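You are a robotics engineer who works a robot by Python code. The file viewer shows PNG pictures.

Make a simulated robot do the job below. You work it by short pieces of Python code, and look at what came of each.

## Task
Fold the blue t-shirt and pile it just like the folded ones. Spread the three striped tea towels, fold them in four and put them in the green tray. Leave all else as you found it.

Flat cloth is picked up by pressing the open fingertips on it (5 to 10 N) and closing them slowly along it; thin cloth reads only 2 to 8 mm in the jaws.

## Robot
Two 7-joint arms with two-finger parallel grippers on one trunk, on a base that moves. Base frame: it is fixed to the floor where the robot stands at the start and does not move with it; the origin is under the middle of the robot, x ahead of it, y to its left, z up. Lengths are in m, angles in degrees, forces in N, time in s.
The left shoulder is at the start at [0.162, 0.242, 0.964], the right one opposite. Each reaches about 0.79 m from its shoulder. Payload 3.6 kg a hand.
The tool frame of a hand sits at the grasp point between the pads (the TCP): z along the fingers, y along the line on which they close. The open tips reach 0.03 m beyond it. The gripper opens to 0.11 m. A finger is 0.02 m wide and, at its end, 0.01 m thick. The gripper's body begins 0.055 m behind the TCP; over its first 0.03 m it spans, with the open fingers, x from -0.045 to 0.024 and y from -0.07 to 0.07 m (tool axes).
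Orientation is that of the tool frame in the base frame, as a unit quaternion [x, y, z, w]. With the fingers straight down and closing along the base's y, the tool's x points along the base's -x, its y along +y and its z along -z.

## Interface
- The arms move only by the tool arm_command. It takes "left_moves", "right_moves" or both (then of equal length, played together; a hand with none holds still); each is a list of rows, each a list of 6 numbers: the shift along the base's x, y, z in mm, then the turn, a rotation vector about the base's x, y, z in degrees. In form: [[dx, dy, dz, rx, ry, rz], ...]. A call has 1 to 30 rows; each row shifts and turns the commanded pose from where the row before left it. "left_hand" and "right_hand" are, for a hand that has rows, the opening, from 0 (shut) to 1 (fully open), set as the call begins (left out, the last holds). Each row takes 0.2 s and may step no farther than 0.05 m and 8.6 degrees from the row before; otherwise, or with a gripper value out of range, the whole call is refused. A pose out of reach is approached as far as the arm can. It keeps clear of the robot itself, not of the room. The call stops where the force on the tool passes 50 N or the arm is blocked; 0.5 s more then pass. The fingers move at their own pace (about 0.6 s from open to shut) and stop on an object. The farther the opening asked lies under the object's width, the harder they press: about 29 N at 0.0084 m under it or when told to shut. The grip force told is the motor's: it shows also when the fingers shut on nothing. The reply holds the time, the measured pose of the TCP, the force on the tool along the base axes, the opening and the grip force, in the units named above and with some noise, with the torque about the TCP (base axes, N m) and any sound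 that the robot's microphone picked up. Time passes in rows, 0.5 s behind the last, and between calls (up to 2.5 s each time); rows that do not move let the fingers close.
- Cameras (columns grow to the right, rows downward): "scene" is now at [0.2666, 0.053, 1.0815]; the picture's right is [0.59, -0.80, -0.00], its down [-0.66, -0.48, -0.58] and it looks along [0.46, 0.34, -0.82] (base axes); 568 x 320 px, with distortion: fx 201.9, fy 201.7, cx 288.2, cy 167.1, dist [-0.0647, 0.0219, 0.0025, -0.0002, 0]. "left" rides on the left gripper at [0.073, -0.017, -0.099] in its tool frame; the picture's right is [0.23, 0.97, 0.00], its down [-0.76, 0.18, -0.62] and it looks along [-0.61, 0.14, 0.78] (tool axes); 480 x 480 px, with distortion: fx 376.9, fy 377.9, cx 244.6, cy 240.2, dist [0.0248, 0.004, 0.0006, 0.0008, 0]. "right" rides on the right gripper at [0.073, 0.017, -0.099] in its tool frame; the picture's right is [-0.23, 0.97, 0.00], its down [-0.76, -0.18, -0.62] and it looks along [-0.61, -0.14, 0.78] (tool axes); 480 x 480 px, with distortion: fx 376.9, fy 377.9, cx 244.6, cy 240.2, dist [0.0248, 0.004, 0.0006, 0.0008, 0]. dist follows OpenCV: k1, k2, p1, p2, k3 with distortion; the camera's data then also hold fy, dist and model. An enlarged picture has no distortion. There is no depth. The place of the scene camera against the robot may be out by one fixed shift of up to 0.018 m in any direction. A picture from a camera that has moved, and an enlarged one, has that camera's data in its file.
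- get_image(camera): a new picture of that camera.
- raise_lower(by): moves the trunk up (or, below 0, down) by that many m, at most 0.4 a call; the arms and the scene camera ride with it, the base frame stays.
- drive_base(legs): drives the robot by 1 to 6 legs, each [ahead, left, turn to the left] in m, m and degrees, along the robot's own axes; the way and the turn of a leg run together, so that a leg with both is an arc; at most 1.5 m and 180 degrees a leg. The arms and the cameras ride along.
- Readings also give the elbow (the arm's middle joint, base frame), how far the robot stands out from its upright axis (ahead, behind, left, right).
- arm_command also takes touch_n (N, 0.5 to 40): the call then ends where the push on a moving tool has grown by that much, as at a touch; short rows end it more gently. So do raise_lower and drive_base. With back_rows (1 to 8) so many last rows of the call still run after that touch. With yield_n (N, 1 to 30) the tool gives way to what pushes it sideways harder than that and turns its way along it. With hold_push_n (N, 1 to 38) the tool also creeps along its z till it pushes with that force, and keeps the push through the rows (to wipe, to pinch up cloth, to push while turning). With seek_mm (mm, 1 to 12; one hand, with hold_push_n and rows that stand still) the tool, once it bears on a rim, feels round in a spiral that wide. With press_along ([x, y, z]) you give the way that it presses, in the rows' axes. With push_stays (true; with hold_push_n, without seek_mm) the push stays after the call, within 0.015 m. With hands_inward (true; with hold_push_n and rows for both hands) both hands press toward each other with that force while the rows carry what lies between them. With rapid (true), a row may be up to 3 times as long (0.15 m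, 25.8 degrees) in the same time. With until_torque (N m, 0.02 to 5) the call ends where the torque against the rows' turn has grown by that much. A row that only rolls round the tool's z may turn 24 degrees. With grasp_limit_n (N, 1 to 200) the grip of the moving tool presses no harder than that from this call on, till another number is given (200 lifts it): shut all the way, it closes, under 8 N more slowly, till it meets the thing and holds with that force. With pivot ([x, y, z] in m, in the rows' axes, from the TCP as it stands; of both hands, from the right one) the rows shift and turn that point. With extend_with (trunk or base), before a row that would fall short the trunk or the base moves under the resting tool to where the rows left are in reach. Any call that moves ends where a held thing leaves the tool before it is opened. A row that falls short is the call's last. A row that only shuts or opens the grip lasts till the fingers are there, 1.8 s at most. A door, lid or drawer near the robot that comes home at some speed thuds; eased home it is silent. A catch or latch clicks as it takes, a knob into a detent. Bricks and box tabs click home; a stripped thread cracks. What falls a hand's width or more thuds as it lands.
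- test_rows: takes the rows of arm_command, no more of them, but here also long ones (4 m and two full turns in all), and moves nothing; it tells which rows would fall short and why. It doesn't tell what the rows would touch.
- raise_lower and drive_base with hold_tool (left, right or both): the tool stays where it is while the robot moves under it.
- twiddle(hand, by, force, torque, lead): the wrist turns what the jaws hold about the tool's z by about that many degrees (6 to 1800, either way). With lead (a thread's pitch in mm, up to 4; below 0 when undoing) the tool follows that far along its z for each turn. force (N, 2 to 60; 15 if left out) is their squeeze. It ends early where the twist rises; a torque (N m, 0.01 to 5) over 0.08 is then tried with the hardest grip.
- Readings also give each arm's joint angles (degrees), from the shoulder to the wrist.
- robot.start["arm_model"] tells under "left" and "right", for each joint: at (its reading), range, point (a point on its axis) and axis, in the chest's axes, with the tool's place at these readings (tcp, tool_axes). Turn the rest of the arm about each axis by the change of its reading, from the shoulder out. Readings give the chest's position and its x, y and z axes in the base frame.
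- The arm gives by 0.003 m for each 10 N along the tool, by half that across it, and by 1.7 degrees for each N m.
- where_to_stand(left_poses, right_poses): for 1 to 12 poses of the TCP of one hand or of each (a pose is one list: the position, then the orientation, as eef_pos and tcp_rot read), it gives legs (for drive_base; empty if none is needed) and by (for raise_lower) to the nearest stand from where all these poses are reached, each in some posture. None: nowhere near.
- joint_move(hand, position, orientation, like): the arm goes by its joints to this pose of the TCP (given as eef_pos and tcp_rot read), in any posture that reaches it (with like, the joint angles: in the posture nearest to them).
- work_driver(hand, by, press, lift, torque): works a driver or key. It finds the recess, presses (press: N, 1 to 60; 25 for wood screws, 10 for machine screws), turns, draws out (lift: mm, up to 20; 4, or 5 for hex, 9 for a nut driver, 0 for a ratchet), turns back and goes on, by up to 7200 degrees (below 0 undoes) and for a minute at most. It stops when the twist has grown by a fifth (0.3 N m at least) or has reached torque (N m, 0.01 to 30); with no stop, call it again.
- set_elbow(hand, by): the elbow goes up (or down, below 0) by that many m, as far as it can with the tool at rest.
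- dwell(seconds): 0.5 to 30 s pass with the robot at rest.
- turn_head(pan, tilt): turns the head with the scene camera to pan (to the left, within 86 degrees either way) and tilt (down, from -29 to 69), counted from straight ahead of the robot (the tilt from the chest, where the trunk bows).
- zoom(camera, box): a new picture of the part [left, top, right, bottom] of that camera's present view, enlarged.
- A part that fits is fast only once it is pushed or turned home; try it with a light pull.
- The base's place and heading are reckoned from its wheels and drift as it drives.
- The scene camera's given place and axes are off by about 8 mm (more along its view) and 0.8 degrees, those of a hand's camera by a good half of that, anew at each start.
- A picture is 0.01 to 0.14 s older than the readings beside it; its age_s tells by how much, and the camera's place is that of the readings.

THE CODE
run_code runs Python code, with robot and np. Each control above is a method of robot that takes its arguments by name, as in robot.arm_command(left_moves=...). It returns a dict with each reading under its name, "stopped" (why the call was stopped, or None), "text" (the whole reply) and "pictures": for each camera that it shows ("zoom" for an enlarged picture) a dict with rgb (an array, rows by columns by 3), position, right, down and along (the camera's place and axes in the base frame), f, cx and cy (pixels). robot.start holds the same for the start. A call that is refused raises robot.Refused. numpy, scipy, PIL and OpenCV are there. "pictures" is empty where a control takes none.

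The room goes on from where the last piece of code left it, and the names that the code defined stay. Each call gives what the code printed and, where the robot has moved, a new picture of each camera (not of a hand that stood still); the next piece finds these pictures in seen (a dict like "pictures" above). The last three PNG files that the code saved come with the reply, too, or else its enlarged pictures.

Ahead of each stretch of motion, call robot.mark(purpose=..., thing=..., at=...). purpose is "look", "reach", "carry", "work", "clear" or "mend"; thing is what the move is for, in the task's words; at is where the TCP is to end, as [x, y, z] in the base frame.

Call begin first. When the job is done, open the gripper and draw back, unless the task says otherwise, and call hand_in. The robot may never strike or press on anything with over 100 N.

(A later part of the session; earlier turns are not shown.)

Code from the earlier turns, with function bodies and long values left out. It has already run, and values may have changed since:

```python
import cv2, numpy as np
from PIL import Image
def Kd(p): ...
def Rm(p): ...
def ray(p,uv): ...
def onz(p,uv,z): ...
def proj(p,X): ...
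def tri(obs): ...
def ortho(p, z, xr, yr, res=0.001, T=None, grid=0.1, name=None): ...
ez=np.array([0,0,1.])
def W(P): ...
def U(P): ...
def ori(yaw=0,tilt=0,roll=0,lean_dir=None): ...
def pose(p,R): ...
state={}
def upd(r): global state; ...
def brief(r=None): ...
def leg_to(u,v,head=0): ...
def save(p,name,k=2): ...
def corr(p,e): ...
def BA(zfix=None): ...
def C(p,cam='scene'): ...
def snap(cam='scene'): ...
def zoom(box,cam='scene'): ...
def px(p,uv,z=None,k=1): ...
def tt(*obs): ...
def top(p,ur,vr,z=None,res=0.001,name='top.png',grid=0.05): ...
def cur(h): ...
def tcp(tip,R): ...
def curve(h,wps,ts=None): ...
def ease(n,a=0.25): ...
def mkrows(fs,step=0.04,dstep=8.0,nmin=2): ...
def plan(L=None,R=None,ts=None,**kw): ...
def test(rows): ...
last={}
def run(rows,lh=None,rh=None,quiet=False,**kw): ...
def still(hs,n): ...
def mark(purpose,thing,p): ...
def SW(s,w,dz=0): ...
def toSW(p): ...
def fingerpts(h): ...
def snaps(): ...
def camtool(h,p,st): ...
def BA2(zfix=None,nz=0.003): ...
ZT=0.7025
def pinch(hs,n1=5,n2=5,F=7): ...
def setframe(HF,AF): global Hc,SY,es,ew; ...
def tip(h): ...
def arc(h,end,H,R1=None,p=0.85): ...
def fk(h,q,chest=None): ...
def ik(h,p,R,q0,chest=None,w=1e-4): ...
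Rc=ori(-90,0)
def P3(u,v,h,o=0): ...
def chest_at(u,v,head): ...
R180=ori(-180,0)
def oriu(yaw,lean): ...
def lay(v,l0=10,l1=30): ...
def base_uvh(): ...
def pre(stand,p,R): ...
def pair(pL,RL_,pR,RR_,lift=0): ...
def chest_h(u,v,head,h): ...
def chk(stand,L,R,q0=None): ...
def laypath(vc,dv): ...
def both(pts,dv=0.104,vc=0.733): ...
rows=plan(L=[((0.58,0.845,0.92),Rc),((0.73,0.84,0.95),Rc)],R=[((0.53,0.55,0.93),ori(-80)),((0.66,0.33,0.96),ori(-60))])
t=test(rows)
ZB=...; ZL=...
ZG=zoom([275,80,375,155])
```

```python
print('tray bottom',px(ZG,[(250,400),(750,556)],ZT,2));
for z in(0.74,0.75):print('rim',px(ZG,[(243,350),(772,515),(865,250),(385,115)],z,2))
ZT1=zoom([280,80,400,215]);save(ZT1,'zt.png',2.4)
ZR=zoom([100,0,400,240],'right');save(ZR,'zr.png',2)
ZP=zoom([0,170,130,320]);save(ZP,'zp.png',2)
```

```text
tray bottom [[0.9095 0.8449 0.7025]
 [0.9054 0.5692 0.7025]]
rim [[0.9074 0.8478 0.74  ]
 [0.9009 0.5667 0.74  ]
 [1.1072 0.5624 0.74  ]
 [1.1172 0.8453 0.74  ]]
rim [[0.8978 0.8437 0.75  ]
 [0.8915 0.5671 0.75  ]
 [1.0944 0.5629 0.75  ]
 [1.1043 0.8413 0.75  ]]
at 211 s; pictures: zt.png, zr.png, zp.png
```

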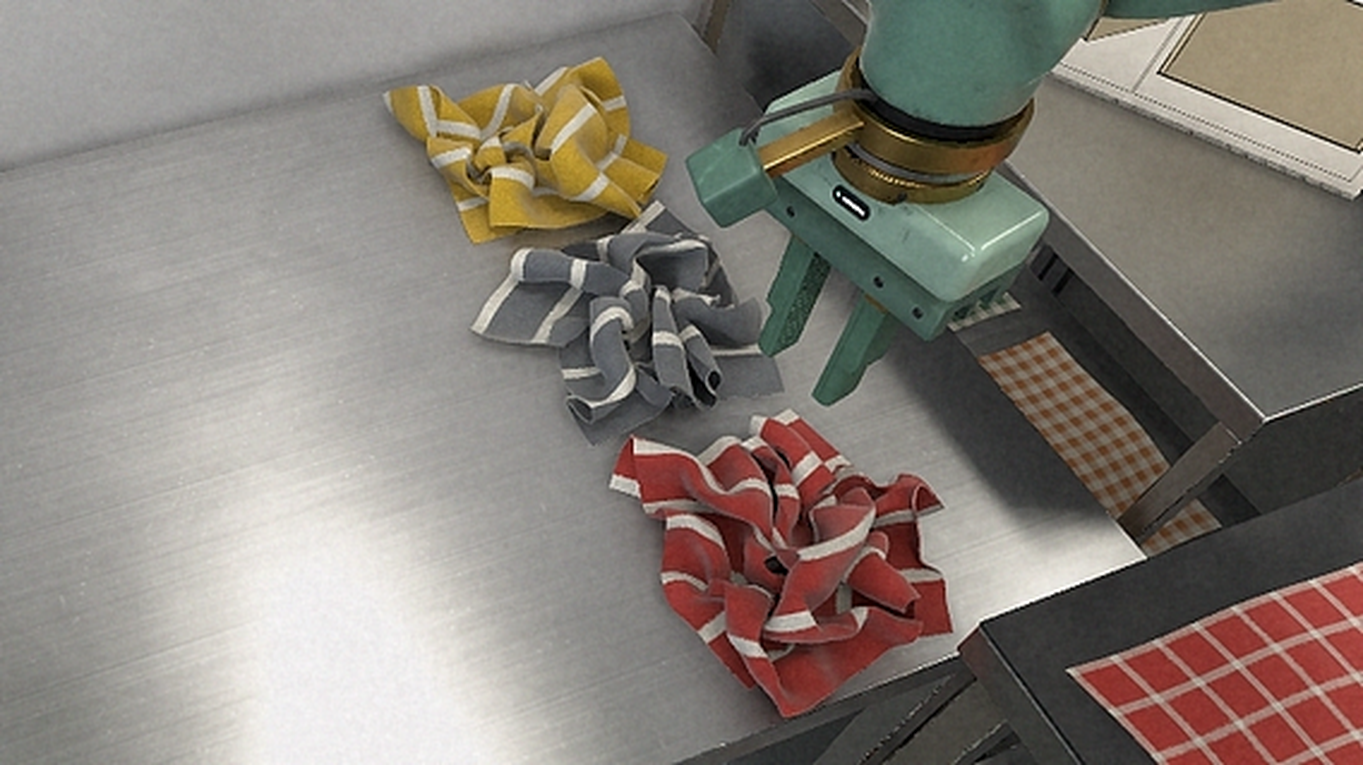

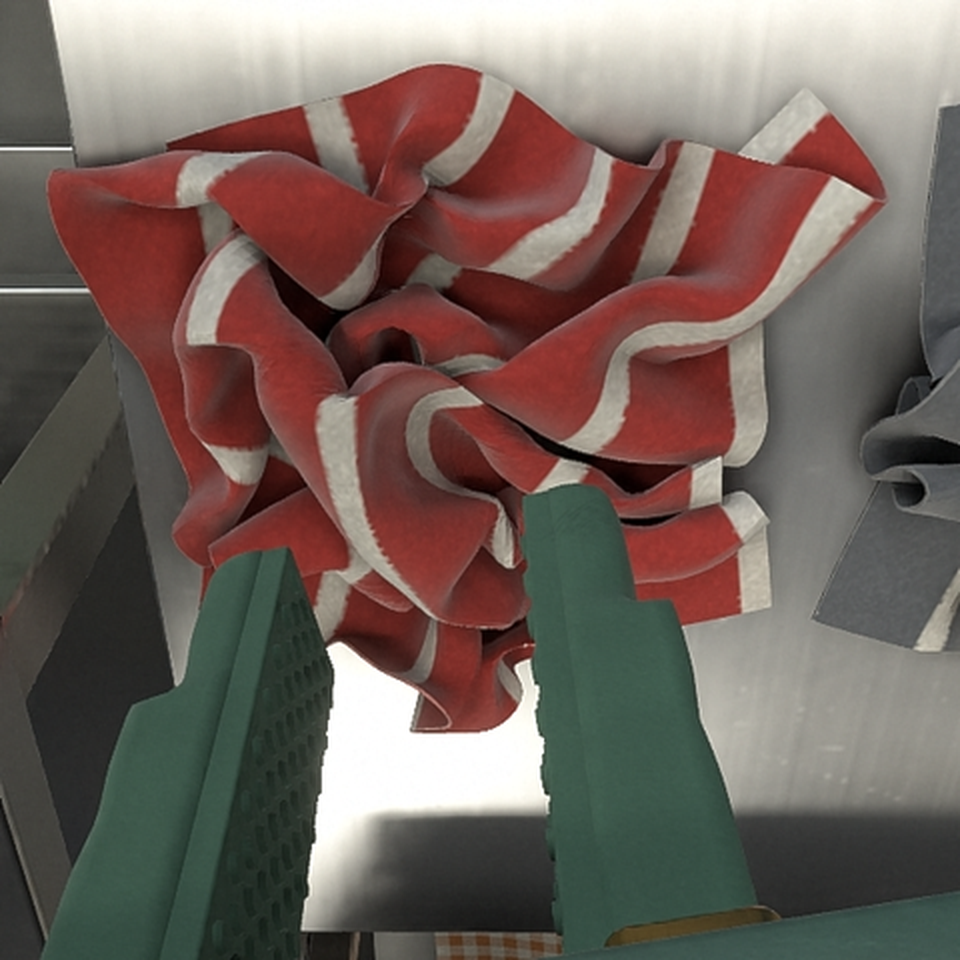

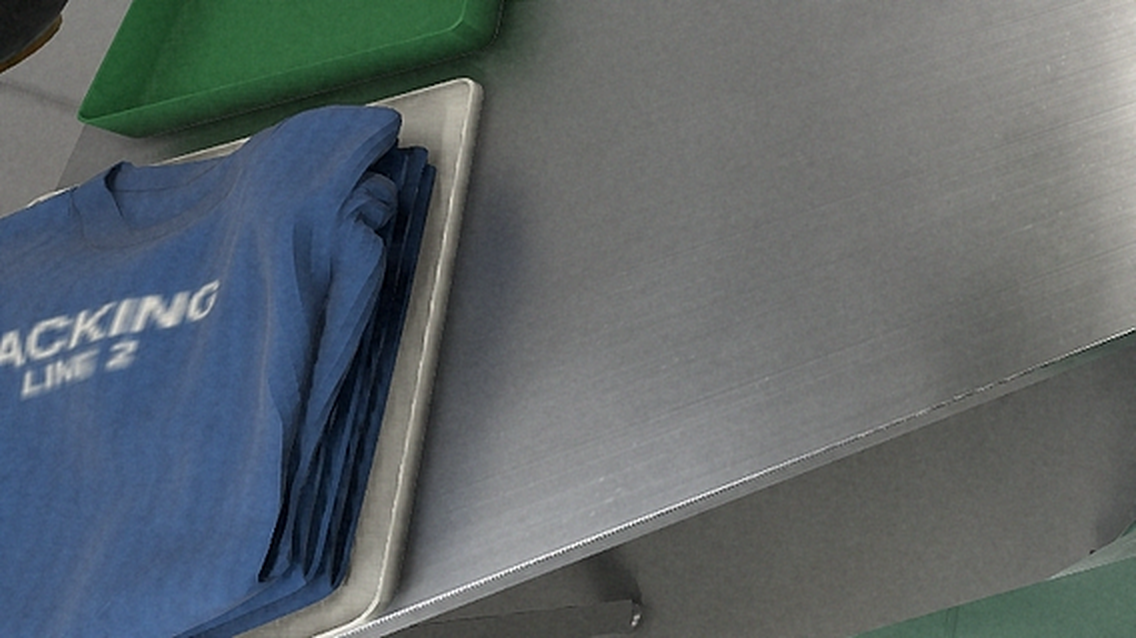

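```python
for n,a,b in(('A',(805,90),(612,485)),('fold',(886,200),(633,435)),('B',(168,145),(755,686)),('near loop',(50,172),(786,717)),('C',(772,608),(790,409)),('edge over A',(745,157),(643,503)),('loop2',(668,141),(663,515))):
    print(n,tt((ZR,a,2),(ZT1,b,2.4)))
print(px(ZR,[(805,90),(738,153),(830,112),(168,145)],ZT+0.002,2))
```

```text
A (array([ 0.6565, -0.2845,  0.7044]), array([0.0003, 0.0003]))
fold (array([ 0.6744, -0.3044,  0.7318]), array([0.0002, 0.0002]))
B (array([ 0.4888, -0.2994,  0.7041]), array([0.0014, 0.0014]))
near loop (array([ 0.4606, -0.3023,  0.7161]), array([0.0001, 0.0001]))
C (array([ 0.6732, -0.4396,  0.702 ]), array([0.0002, 0.0002]))
edge over A (array([ 0.6458, -0.3052,  0.6864]), array([0.0015, 0.0015]))
loop2 (array([ 0.6179, -0.297 ,  0.7174]), array([0.0037, 0.0037]))
[[ 0.6562 -0.2847  0.7045]
 [ 0.6411 -0.2995  0.7045]
 [ 0.6636 -0.2897  0.7045]
 [ 0.4897 -0.2981  0.7045]]
at 211 s; pictures: none, as the robot has not moved
```

```python
mark('reach','red striped tea towel',(0.655,-0.275,0.79))
r=upd(robot.drive_base(legs=[leg_to(0.175,0.005,-22)]));brief()
r=upd(robot.raise_lower(by=-0.155,hold_tool='both'));brief()
rows=plan(L=[((0.70,-0.15,0.88),ori(-150)),((0.655,-0.272,0.795),R180)]);t=test(rows)
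```

```text
t 212.7 stopped=None
 l tcp [ 0.7979 -0.0202  0.9494] tip [ 0.7978 -0.02    0.9194] z [-0.    0.01 -1.  ] y [ 0.86 -0.5  -0.01] F [-0.  -0.1  0.3] gap 0.0273 gf 0.0
    q [84.5, 27.3, -89.9, 63.6, 113.0, -97.9, -31.3] elbow [0.626 0.206 1.188]
 r tcp [ 0.4802 -0.4256  0.9599] tip [ 0.4802 -0.4255  0.9299] z [-0.  0. -1.] y [ 1.   -0.01 -0.  ] F [ 0.7  0.3 -0.1] gap 0.0273 gf 0.0
    q [108.5, 52.0, -124.7, 107.5, -110.6, 75.8, -80.0] elbow [ 0.242 -0.535  1.275]
 base uv [0.1774 0.0028] head -21.9 trunk [-0.359, 0.404] chest [ 0.209 -0.01   1.246]
t 215.7 stopped=None
 l tcp [ 0.7983 -0.0206  0.9502] tip [ 0.7982 -0.0205  0.9202] z [-0.  0. -1.] y [ 0.86 -0.51 -0.  ] F [-0.1  0.1 -0.1] gap 0.0273 gf 0.2
    q [110.6, 37.2, -89.9, 85.2, 133.6, -116.2, -11.3] elbow [0.674 0.24  1.116]
 r tcp [ 0.4802 -0.4259  0.96  ] tip [ 0.4802 -0.4258  0.93  ] z [-0.  0. -1.] y [ 1.   -0.01 -0.  ] F [ 0.5  0.2 -0.1] gap 0.0273 gf 0.0
    q [139.4, 61.1, -119.1, 121.6, -105.9, 100.8, -87.3] elbow [ 0.225 -0.56   1.174]
 base uv [0.1774 0.0028] head -21.9 trunk [-0.204, 0.559] chest [ 0.258 -0.031  1.091]
11 rows: every row is in reach
at 216 s; pictures: scene, right, left
```

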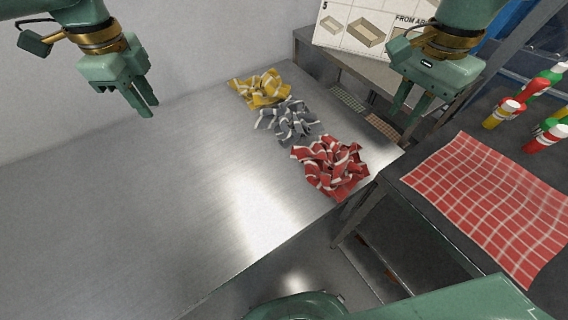

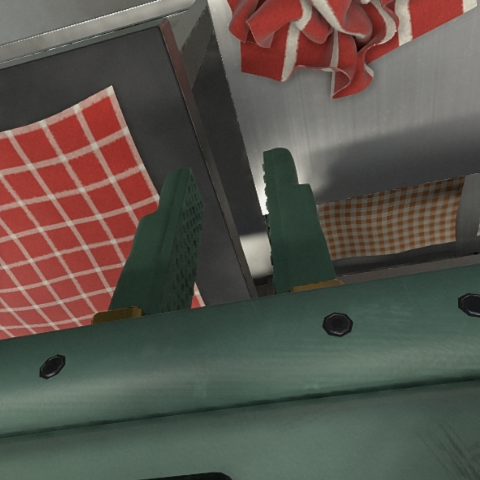

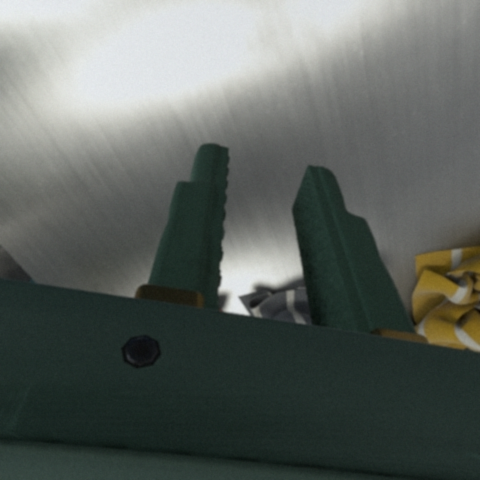

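```python
run(rows,lh=0.03/0.11)
snaps();ZL=zoom([120,40,400,300],'left');save(ZL,'zl.png',1.6)
ZB=zoom([275,125,375,205]);save(ZB,'zb.png')
```

```text
["left joints allow a turn about the tool's z of: [110.0, -260.0]"]
t 218.3 stopped=None
 l tcp [ 0.6547 -0.2719  0.7942] tip [ 0.6548 -0.2718  0.7642] z [ 0.  0. -1.] y [ 0. -1. -0.] F [-0.3  0.1  0.3] gap 0.0302 gf 0.0
    q [88.3, -6.7, -85.1, 59.5, 106.5, -106.5, -57.9] elbow [0.615 0.014 1.005]
 r tcp [ 0.4809 -0.4262  0.9594] tip [ 0.4808 -0.4261  0.9294] z [-0.  0. -1.] y [ 1.   -0.01 -0.  ] F [ 0.5  0.3 -0.2] gap 0.0273 gf 0.2
    q [139.3, 61.1, -119.2, 121.5, -105.9, 100.8, -87.3] elbow [ 0.225 -0.56   1.174]
 base uv [0.1774 0.0028] head -21.9 trunk [-0.204, 0.559] chest [ 0.258 -0.031  1.091]
at 218 s; pictures: scene, left, zl.png, zb.png
```

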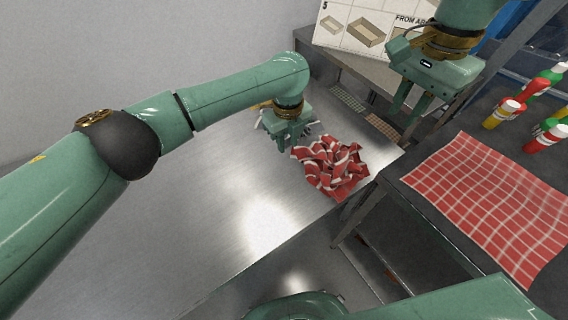

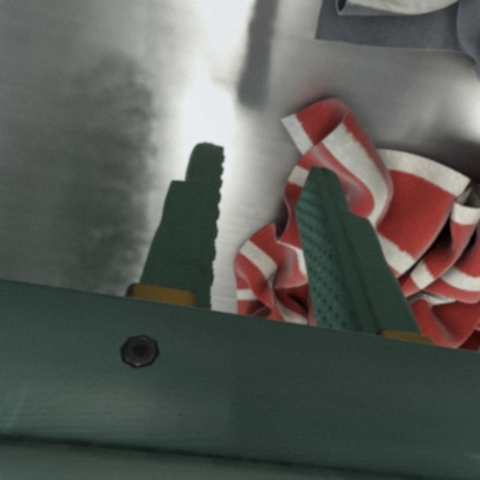

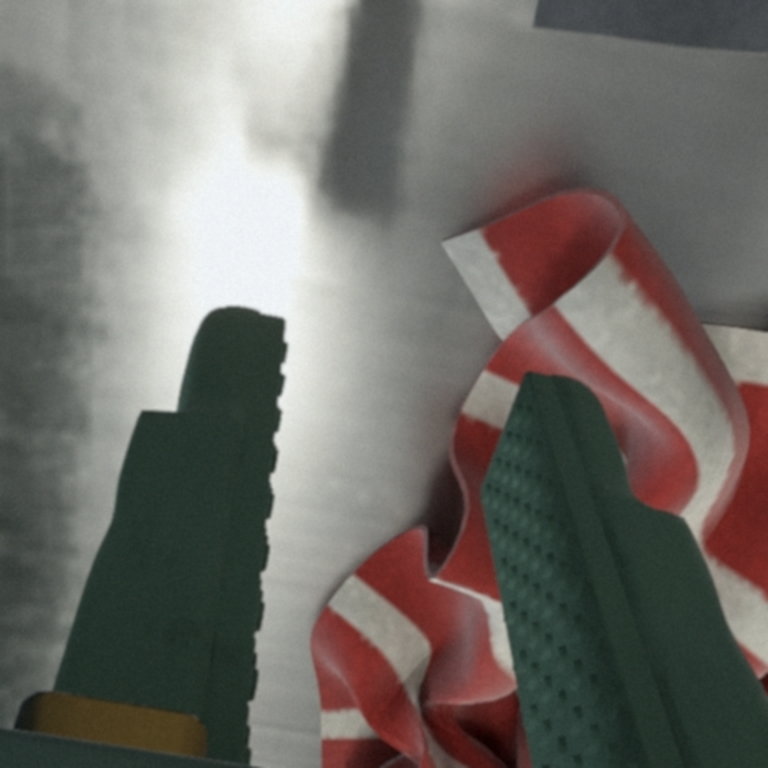

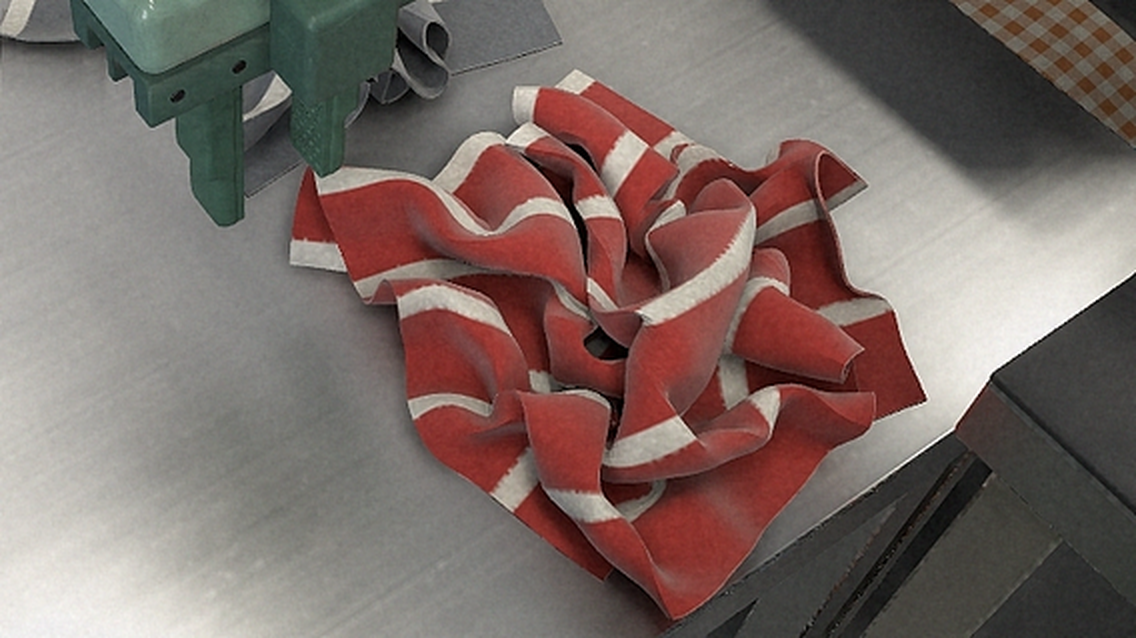

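```python
pts=px(ZL,[(442,241),(540,200),(505,340)],ZT+0.002,1.6);print(pts)
print(px(ZL,[(530,320),(610,255)],ZT+0.024,1.6))
A=pts[0]
g=0.03
c=np.array([A[0]-0.001,A[1]-0.007+g/2,ZT+0.002])   # inner finger's face 7 mm inside the tip
mark('work','red striped tea towel',c+np.array([0,0.04,0.03]))
Rs=ori(-180,0,-3)
run(plan(L=[(tcp(c+np.array([0,0.012,0.03]),Rs),Rs),(tcp(c+np.array([0,0.003,0.012]),Rs),Rs),(tcp(c+0.004*ez,Rs),Rs)],step=0.015),quiet=True)
run(still(['left'],3),hold_push_n=4)
```

```text
[[ 0.6582 -0.2826  0.7045]
 [ 0.6688 -0.297   0.7045]
 [ 0.6428 -0.2994  0.7045]]
[[ 0.656  -0.2963  0.7265]
 [ 0.6691 -0.305   0.7265]]
["left joints allow a turn about the tool's z of: [100.0, -240.0]"]
["left joints allow a turn about the tool's z of: [100.0, -240.0]"]
t 220.9 stopped=None
 l tcp [ 0.6578 -0.2758  0.7346] tip [ 0.6577 -0.2744  0.7046] z [-0.    0.05 -1.  ] y [ 0.   -1.   -0.05] F [ 0.  -0.3  0.4] gap 0.0302 gf 0.0
    q [82.7, -12.9, -86.4, 45.1, 100.0, -101.2, -67.5] elbow [ 0.587 -0.009  0.979]
 r tcp [ 0.4807 -0.4264  0.9593] tip [ 0.4807 -0.4263  0.9293] z [-0.  0. -1.] y [ 1.   -0.01 -0.  ] F [ 0.4  0.3 -0.1] gap 0.0273 gf 0.0
    q [139.3, 61.1, -119.2, 121.4, -105.9, 100.8, -87.3] elbow [ 0.225 -0.56   1.174]
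 base uv [0.1774 0.0028] head -21.9 trunk [-0.204, 0.559] chest [ 0.258 -0.031  1.091]
at 221 s; pictures: scene, left
```

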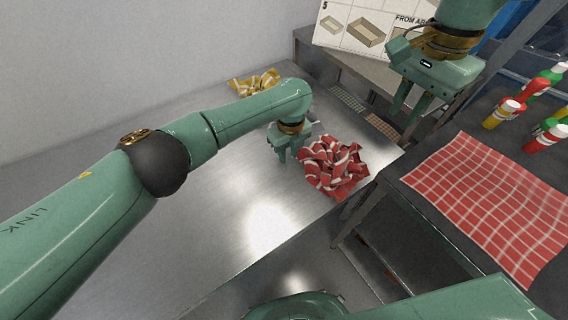

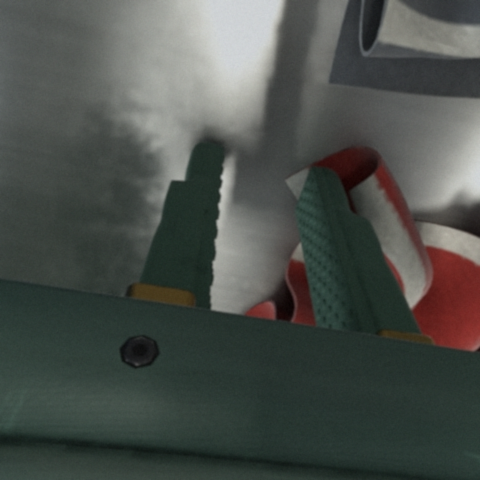

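```python
run(still(['left'],2),hold_push_n=4,quiet=True);print(state['left_ft_force'])
pl,Rn=cur('left')
run(plan(L=[(pl+np.array([0.012,0.05,0]),Rn)],step=0.012),hold_push_n=4)
snaps()
```

```text
["left joints allow a turn about the tool's z of: [100.0, -240.0]"]
[-0.4, 0.1, 3.3]
["left joints allow a turn about the tool's z of: [110.0, -240.0]"]
t 223.2 stopped=None
 l tcp [ 0.6689 -0.2257  0.7332] tip [ 0.669  -0.2244  0.7032] z [ 0.    0.04 -1.  ] y [-0.   -1.   -0.04] F [ 0.1 -0.9  3.2] gap 0.0304 gf 0.7
    q [82.0, -0.4, -86.9, 63.0, 100.5, -103.0, -61.6] elbow [0.623 0.048 0.97 ]
 r tcp [ 0.4805 -0.4261  0.9595] tip [ 0.4804 -0.426   0.9295] z [-0.  0. -1.] y [ 1.   -0.01 -0.  ] F [0.5 0.2 0. ] gap 0.0273 gf 0.1
    q [139.3, 61.1, -119.2, 121.4, -105.9, 100.7, -87.3] elbow [ 0.225 -0.56   1.174]
 base uv [0.1774 0.0028] head -21.9 trunk [-0.204, 0.559] chest [ 0.258 -0.031  1.091]
at 223 s; pictures: scene, left
```

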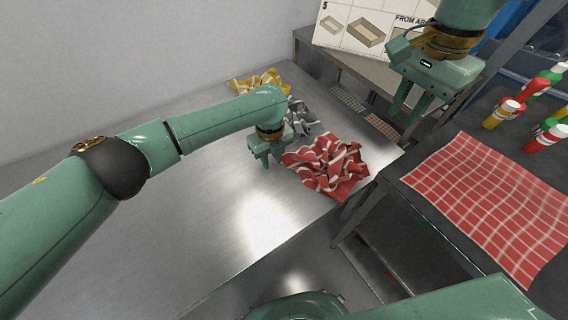

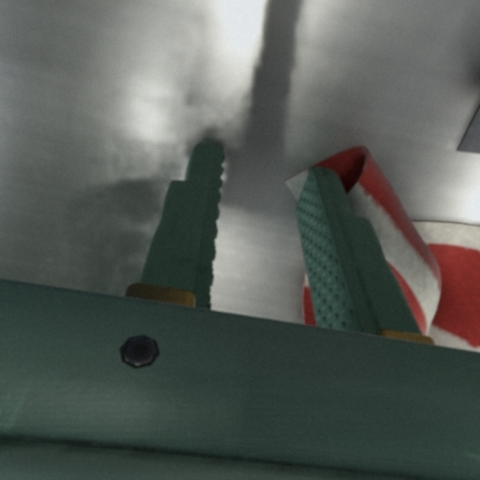

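```python
ZB=zoom([250,125,375,205]);save(ZB,'zb.png')
```

```text
at 223 s; pictures: zb.png
```

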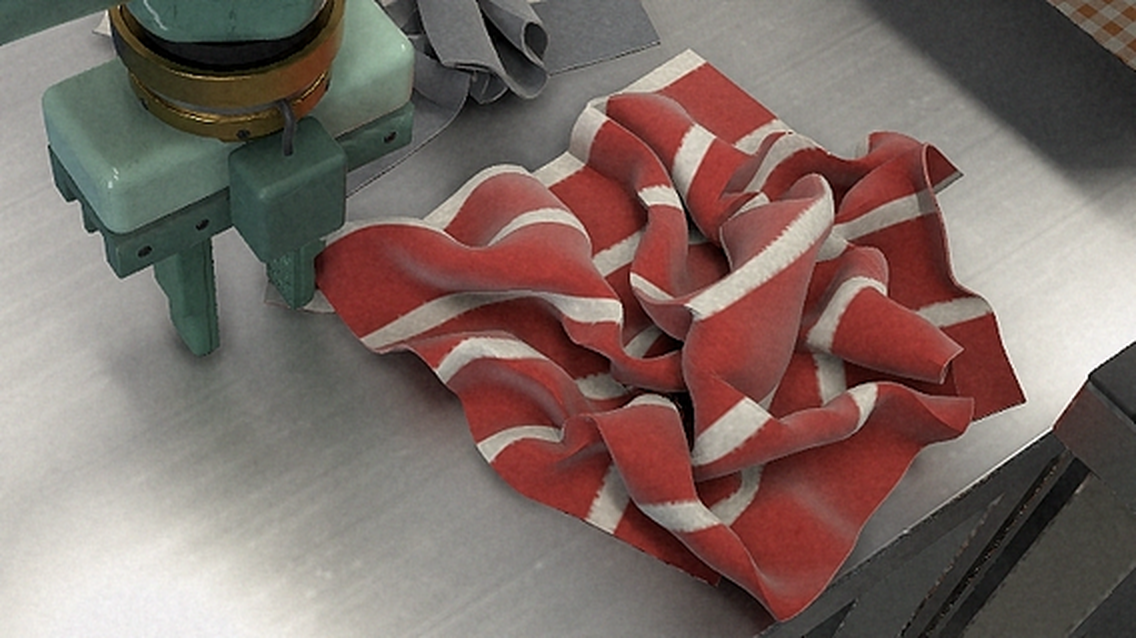

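```python
tl=tip('left');Rn=ori(-180,0,0)
c=tl+np.array([-0.001,-0.017,0])
run(plan(L=[(tcp(tl+0.007*ez,Rn),Rn),(tcp(c+0.006*ez,Rn),Rn),(tcp(c+0.002*ez,Rn),Rn)],step=0.008),lh=0.027/0.11,quiet=True)
Lh=snap('left');save(Lh,'lh.png',1)
_=pinch(['left'],4,4)
```

```text
["left joints allow a turn about the tool's z of: [100.0, -240.0]"]
["left joints allow a turn about the tool's z of: [100.0, -240.0]"]
push [([0.2, 0.2, 8.1], 0.732)]
["left joints allow a turn about the tool's z of: [100.0, -240.0]"]
t 228.2 stopped=None
 l tcp [ 0.6681 -0.2421  0.732 ] tip [ 0.668  -0.2419  0.702 ] z [-0.01  0.01 -1.  ] y [ 0.   -1.   -0.01] F [-0.4 -1.3  6.5] gap 0.0000 gf 22.8
    q [81.3, -2.6, -85.4, 59.5, 98.7, -100.6, -64.3] elbow [0.616 0.038 0.968]
 r tcp [ 0.4804 -0.4262  0.9595] tip [ 0.4803 -0.4261  0.9295] z [-0.  0. -1.] y [ 1.   -0.01 -0.  ] F [ 0.5  0.2 -0.2] gap 0.0273 gf 0.1
    q [139.3, 61.1, -119.2, 121.4, -105.9, 100.8, -87.3] elbow [ 0.225 -0.56   1.174]
 base uv [0.1774 0.0028] head -21.9 trunk [-0.204, 0.559] chest [ 0.258 -0.031  1.091]
at 228 s; pictures: scene, left, lh.png
```

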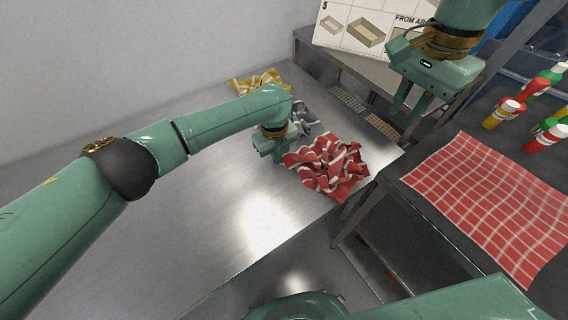

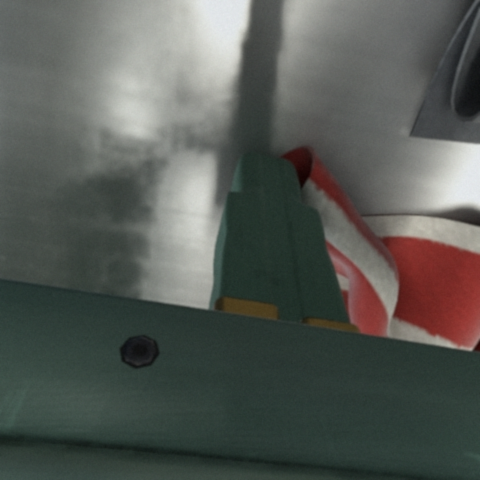

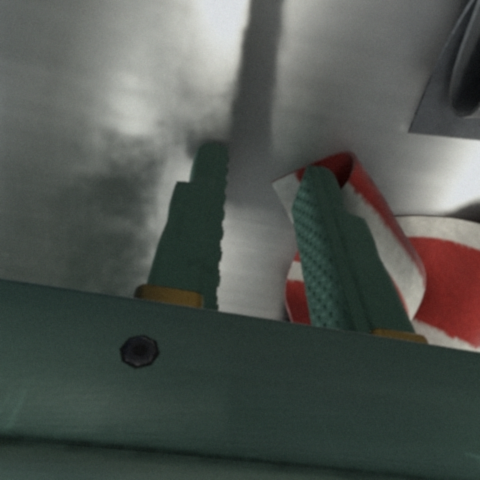

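```python
Cpos=px(ZB,(690,50),ZT+0.002,2);print(Cpos,px(ZB,[(600,100),(770,120)],ZT+0.002,2))
pl,_=cur('left');R135=ori(-135)
rows=plan(L=[(pl+np.array([0,0.01,0.05]),R180),((0.66,-0.10,0.86),ori(-150)),((0.66,0.05,0.92),ori(-112))],R=[((0.53,-0.42,0.94),ori(-100)),((0.62,-0.415,0.87),ori(-125)),((0.660,-0.412,0.80),R135)]);t=test(rows)
if 'short' not in t:
    mark('mend','red striped tea towel',(0.66,-0.412,0.80))
    run(rows,rh=0.036/0.11)
    snaps()
```

```text
[ 0.6742 -0.4505  0.7045] [[ 0.6735 -0.4017  0.7045]
 [ 0.6262 -0.4526  0.7045]]
14 rows: every row is in reach
["left joints allow a turn about the tool's z of: [220.0, -180.0]", "right joints allow a turn about the tool's z of: [240.0, -120.0]"]
t 231.9 stopped=None
 l tcp [0.6603 0.0504 0.9164] tip [0.6603 0.0505 0.8864] z [ 0.  0. -1.] y [ 0.93 -0.38 -0.  ] F [-0.1 -0.4  0.1] gap 0.0000 gf 22.5
    q [110.4, 56.7, -92.9, 126.4, 129.2, -109.3, 14.8] elbow [0.64  0.339 1.106]
 r tcp [ 0.6598 -0.4122  0.7995] tip [ 0.6598 -0.4121  0.7695] z [-0.  0. -1.] y [ 0.71 -0.7  -0.  ] F [ 0.7  0.1 -0.1] gap 0.0361 gf 0.0
    q [106.5, 29.8, -112.5, 76.4, -106.3, 82.7, -46.3] elbow [ 0.399 -0.491  1.086]
 base uv [0.1774 0.0028] head -21.9 trunk [-0.204, 0.559] chest [ 0.259 -0.031  1.091]
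at 232 s; pictures: scene, right, left
```

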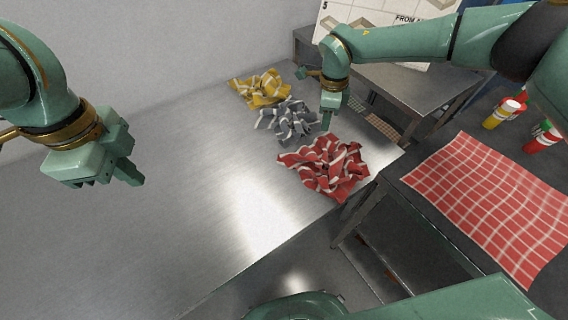

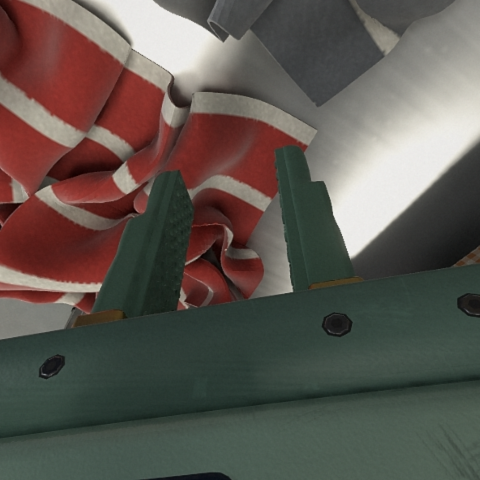

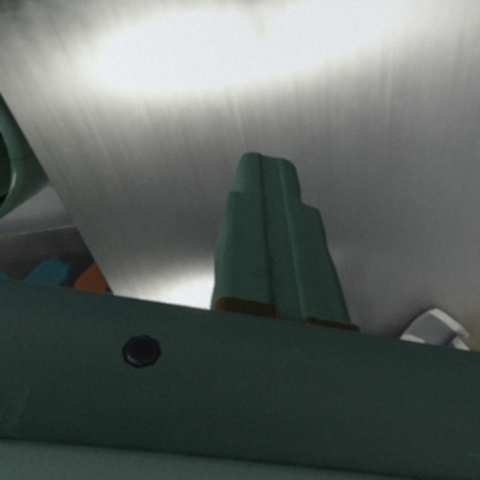

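```python
def corner_pinch_pose(pts,g,ov=0.008):
    c,a,b=pts;e1=(a-c)/np.linalg.norm(a-c);e2=(b-c)/np.linalg.norm(b-c);d=(e1+e2);d[2]=0;d/=np.linalg.norm(d)
    return np.array([c[0],c[1],ZT])+d*(ov+g/2),d
def yaw_for(d,near):
    y=np.degrees(np.arctan2(-d[0],d[1]))
    return y+180*np.round((near-y)/180)
pts=px(last['right'],[(317,131),(250,97),(275,195)],ZT+0.002);print(pts)
g=0.03;c,d=corner_pinch_pose(pts,g);yw=yaw_for(d,-135);print(c,d,yw);Rg=ori(yw)
mark('reach','red striped tea towel',c+0.03*ez)
run(plan(R=[(c+0.06*ez,Rg),(c+0.035*ez,Rg)],step=0.02),rh=g/0.11,quiet=True)
mark('work','red striped tea towel',c+0.03*ez)
_=pinch(['right'],4,4)
```

```text
[[ 0.6773 -0.4526  0.7045]
 [ 0.6731 -0.4124  0.7045]
 [ 0.6322 -0.4568  0.7045]]
[ 0.6595 -0.438   0.7025] [-0.7738  0.6335  0.    ] -129.3060212216939
["right joints allow a turn about the tool's z of: [250.0, -110.0]"]
["right joints allow a turn about the tool's z of: [250.0, -110.0]"]
push [([-0.6, -0.5, 8.1], 0.7324)]
["right joints allow a turn about the tool's z of: [250.0, -110.0]"]
t 236.2 stopped=None
 l tcp [0.6597 0.0521 0.9167] tip [0.6597 0.0522 0.8867] z [ 0.  0. -1.] y [ 0.93 -0.38 -0.  ] F [-0.1 -0.2  0.1] gap 0.0000 gf 23.2
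    q [110.4, 56.9, -92.9, 126.5, 129.1, -109.3, 14.8] elbow [0.639 0.34  1.106]
 r tcp [ 0.6599 -0.4371  0.7326] tip [ 0.6599 -0.437   0.7026] z [ 0.  0. -1.] y [ 0.77 -0.64  0.  ] F [0.1 0.7 7.2] gap 0.0023 gf 29.1
    q [98.2, 28.3, -112.7, 67.1, -105.9, 75.8, -55.2] elbow [ 0.402 -0.484  1.045]
 base uv [0.1774 0.0028] head -21.9 trunk [-0.204, 0.559] chest [ 0.258 -0.03   1.091]
at 236 s; pictures: scene, right
```

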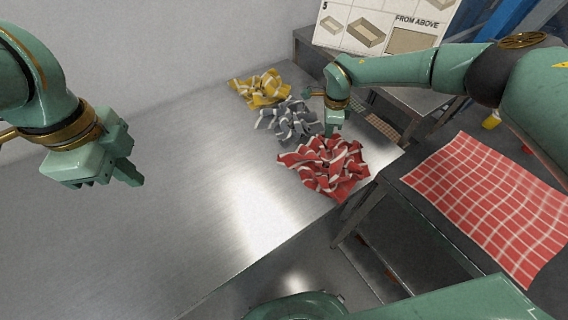

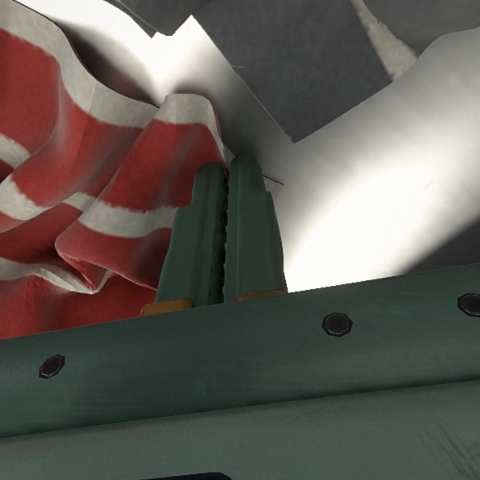

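```python
rows=plan(R=[((0.645,-0.42,0.79),Rg),((0.60,-0.36,0.93),ori(-120)),((0.58,-0.285,1.10),ori(-112))]);t=test(rows)
if 'short' not in t:
    mark('carry','red striped tea towel',(0.62,-0.01,1.36))
    run(rows,quiet=True)
    r=upd(robot.raise_lower(by=0.26,hold_tool='left'));brief()
    r=upd(robot.drive_base(legs=[leg_to(0.14,0.10,0)]));brief()
    upd(robot.turn_head(pan=0,tilt=50))
    snaps();ZB=zoom([220,0,450,230]);save(ZB,'zb.png')
```

```text
13 rows: every row is in reach
["right joints allow a turn about the tool's z of: [260.0, -110.0]"]
t 243.7 stopped=None
 l tcp [0.6599 0.0513 0.9155] tip [0.6598 0.0514 0.8855] z [-0.  0. -1.] y [ 0.93 -0.38 -0.  ] F [ 0.  -0.2  0.3] gap 0.0000 gf 22.4
    q [67.0, 41.2, -98.8, 90.7, 90.9, -77.4, -12.5] elbow [0.579 0.298 1.235]
 r tcp [ 0.5806 -0.2856  1.3568] tip [ 0.5806 -0.2856  1.3268] z [ 0. -0. -1.] y [ 0.93 -0.37  0.  ] F [ 0.7  0.1 -0.4] gap 0.0023 gf 28.6
    q [127.5, 20.5, -108.2, 76.9, -95.3, 114.5, -75.9] elbow [ 0.319 -0.407  1.514]
 base uv [0.1774 0.0028] head -21.9 trunk [-0.464, 0.299] chest [ 0.19  -0.003  1.348]
t 245.7 stopped=None
 l tcp [0.5663 0.3325 0.9159] tip [0.5662 0.3324 0.8859] z [-0. -0. -1.] y [ 1.    0.01 -0.  ] F [0.1 0.2 0.4] gap 0.0000 gf 22.8
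    q [67.0, 41.2, -98.8, 90.7, 90.9, -77.5, -12.5] elbow [0.398 0.529 1.235]
 r tcp [ 0.6224 -0.0088  1.3574] tip [ 0.6224 -0.0089  1.3274] z [ 0. -0. -1.] y [1.   0.01 0.  ] F [ 0.5  0.5 -0.3] gap 0.0023 gf 29.1
    q [127.6, 20.5, -108.2, 77.0, -95.3, 114.4, -75.9] elbow [ 0.428 -0.223  1.514]
 base uv [0.1397 0.0962] head 0.4 trunk [-0.462, 0.301] chest [0.154 0.102 1.349]
at 247 s; pictures: scene, right, left, zb.png
```

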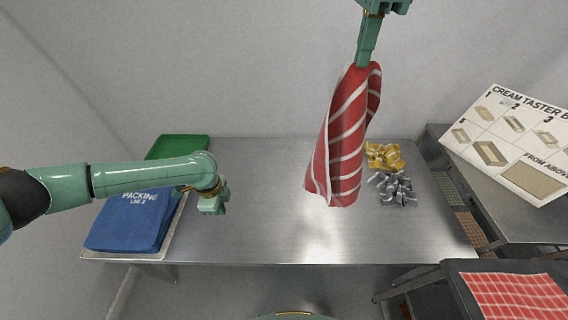

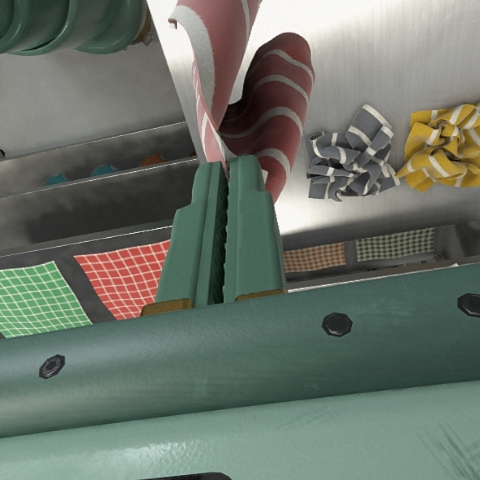

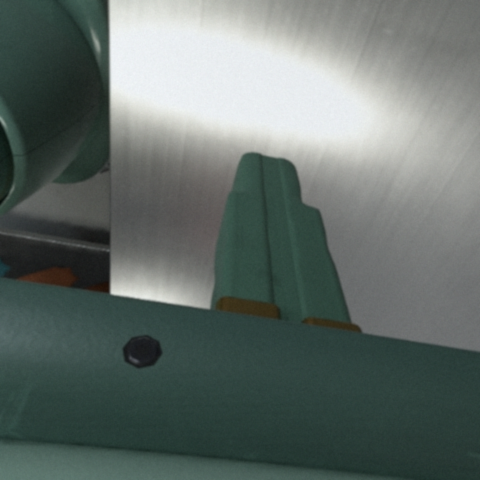

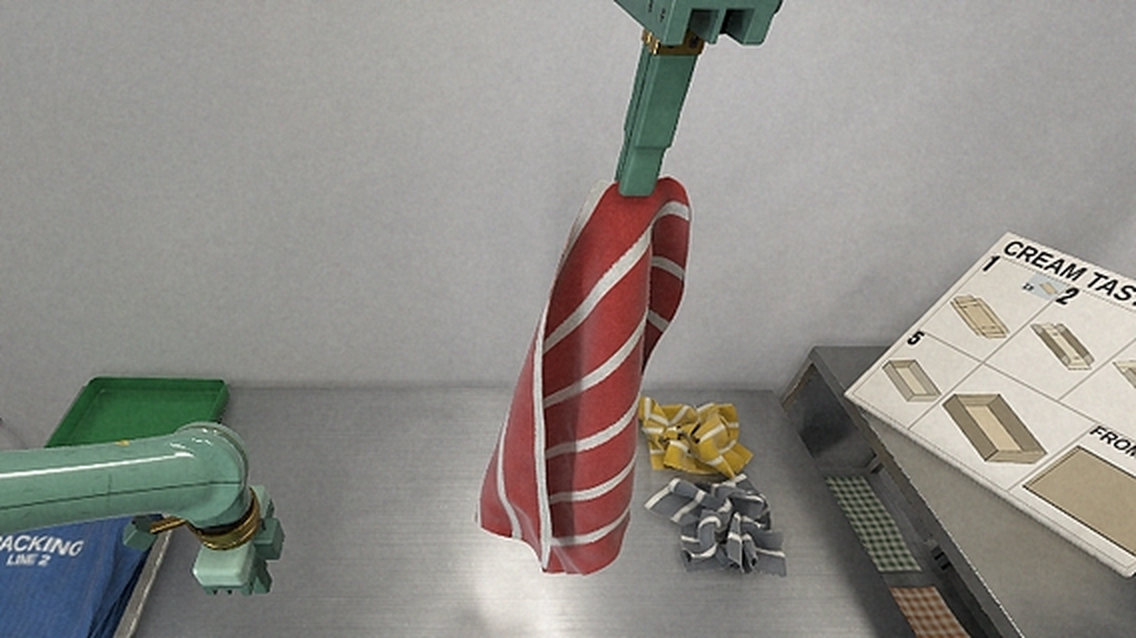

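```python
ZR=zoom([130,0,340,210],'right');save(ZR,'zr.png',2)
ZC=zoom([290,130,380,220]);save(ZC,'zc.png',2)
print('A',tt((last['right'],(169,20),1),(ZB,(545,573),2)))
```

```text
A (array([0.5438, 0.0029, 0.9677]), array([0.0027, 0.0027]))
at 250 s; pictures: zr.png, zc.png
```

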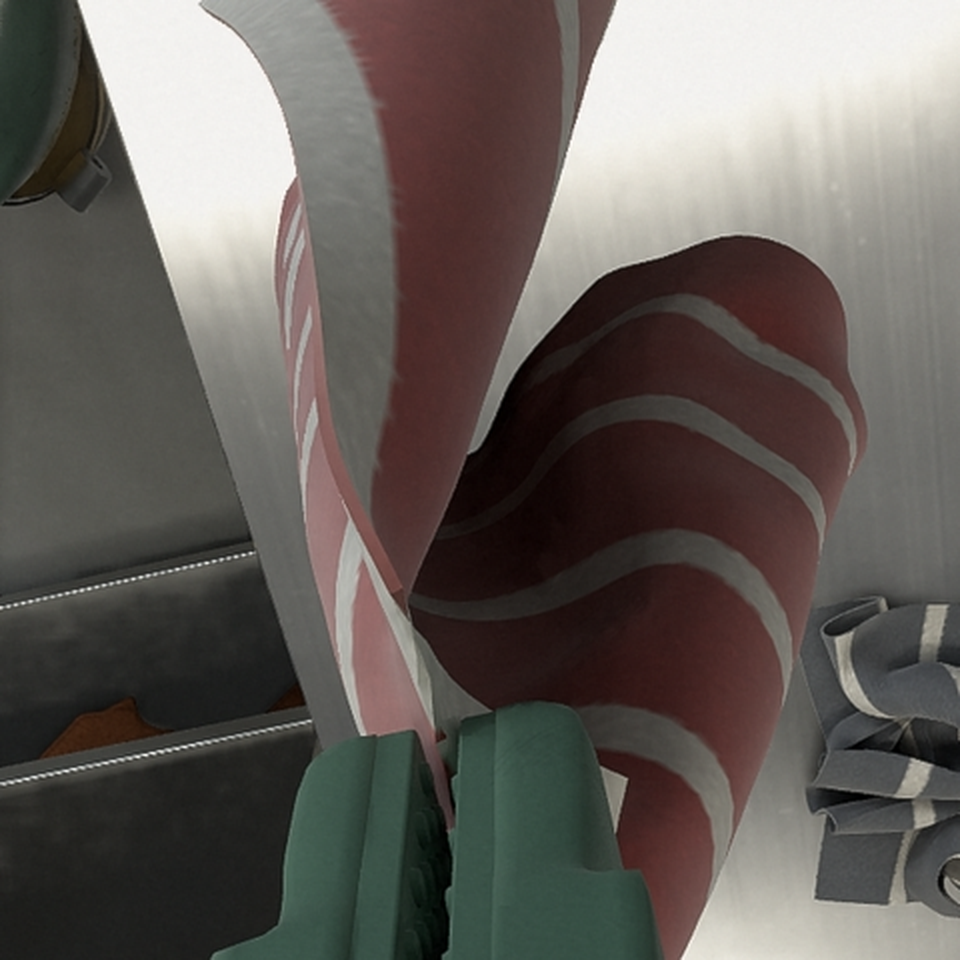

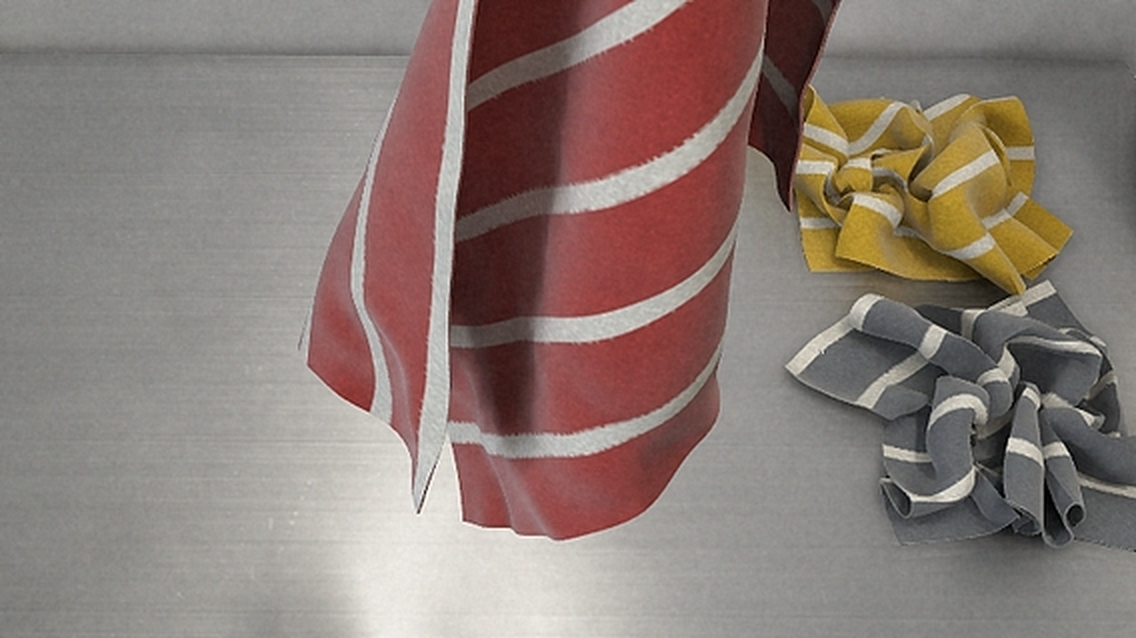

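```python
A=np.array([0.5438,0.0029,0.9677])
for uv,dist in(((382,418),0.062),((308,365),0.10)):
    v=U(ray(ZC,np.array(uv)/2)[0]);o=U(ZC['position']);b=v@(A-o);q=b*b-((A-o)@(A-o)-dist**2)
    print([(o+v*(b+s*np.sqrt(max(q,0)))-A).round(3) for s in(-1,1)])
RLa=ori(-35,80)
rows=plan(L=[((0.55,0.22,0.95),ori(-60,40)),(np.array([0.545,0.122,0.995]),RLa)],R=[((0.66,-0.03,1.357),ori(-165))],dstep=7);t=test(rows)
```

```text
[array([0.044, 0.053, 0.023]), array([0.044, 0.053, 0.023])]
[array([0.059, 0.083, 0.039]), array([0.059, 0.083, 0.039])]
17 rows: every row is in reach
at 252 s; pictures: scene
```

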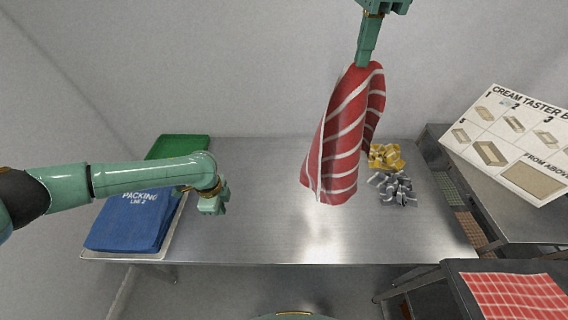

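```python
mark('reach','red striped tea towel',(0.545,0.122,0.995))
run(rows,lh=0.7)
for i in range(3):
    r=upd(robot.dwell(seconds=0.7)) if i else None
    S=snap();Lh=snap('left')
    if i==0: ims=[]
    ims.append(np.hstack([S['rgb'][40:280,200:440],cv2.resize(Lh['rgb'],(240,240))]))
Image.fromarray(np.vstack(ims)).resize((720,1080)).save('seq.png')
```

```text
["left joints allow a turn about the tool's z of: [330.0, -150.0]", "right joints allow a turn about the tool's z of: [180.0, -160.0]"]
t 256.5 stopped=None
 l tcp [0.5446 0.1218 0.9944] tip [0.5688 0.1049 0.9891] z [ 0.81 -0.57 -0.18] y [0.57 0.82 0.  ] F [ 0.1 -1.1  0.6] gap 0.0770 gf 0.0
    q [-1.1, 18.0, -40.6, 107.0, -15.0, -16.8, 35.2] elbow [0.175 0.422 1.045]
 r tcp [ 0.6594 -0.0296  1.3573] tip [ 0.6596 -0.0296  1.3273] z [ 0.01 -0.   -1.  ] y [ 0.26 -0.97  0.  ] F [ 0.4  0.4 -0.7] gap 0.0021 gf 28.9
    q [125.1, 18.5, -109.3, 66.5, -98.3, 117.3, -9.9] elbow [ 0.437 -0.212  1.504]
 base uv [0.1398 0.0959] head 0.3 trunk [-0.462, 0.301] chest [0.154 0.1   1.349]
at 258 s; pictures: scene, right, left, seq.png
```

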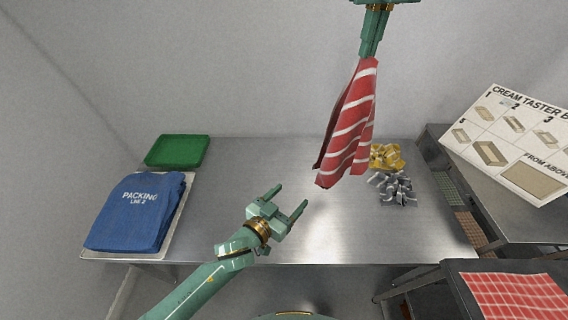

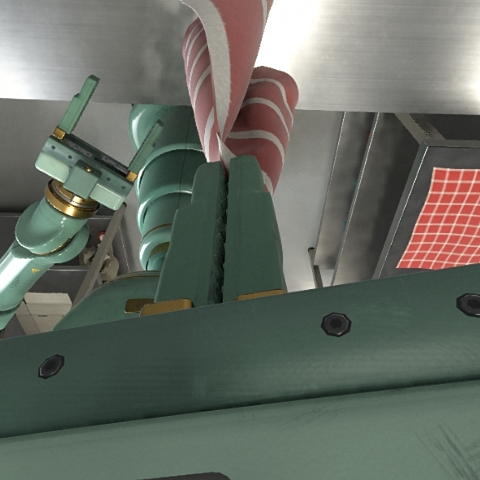

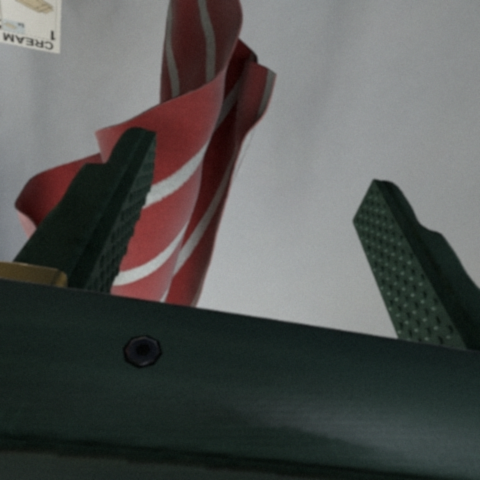

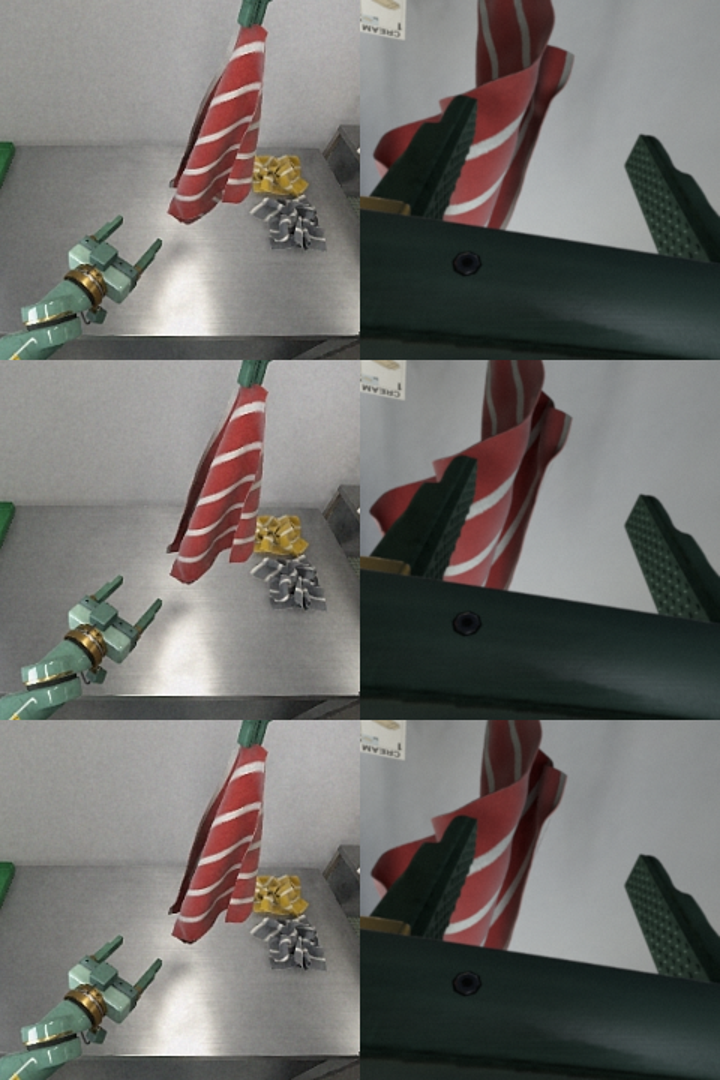

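```python
snaps()
ZC=zoom([290,110,390,210]);save(ZC,'zc.png',2)
ZL=zoom([0,0,320,310],'left');save(ZL,'zl.png',2)
```

```text
at 261 s; pictures: zc.png, zl.png
```

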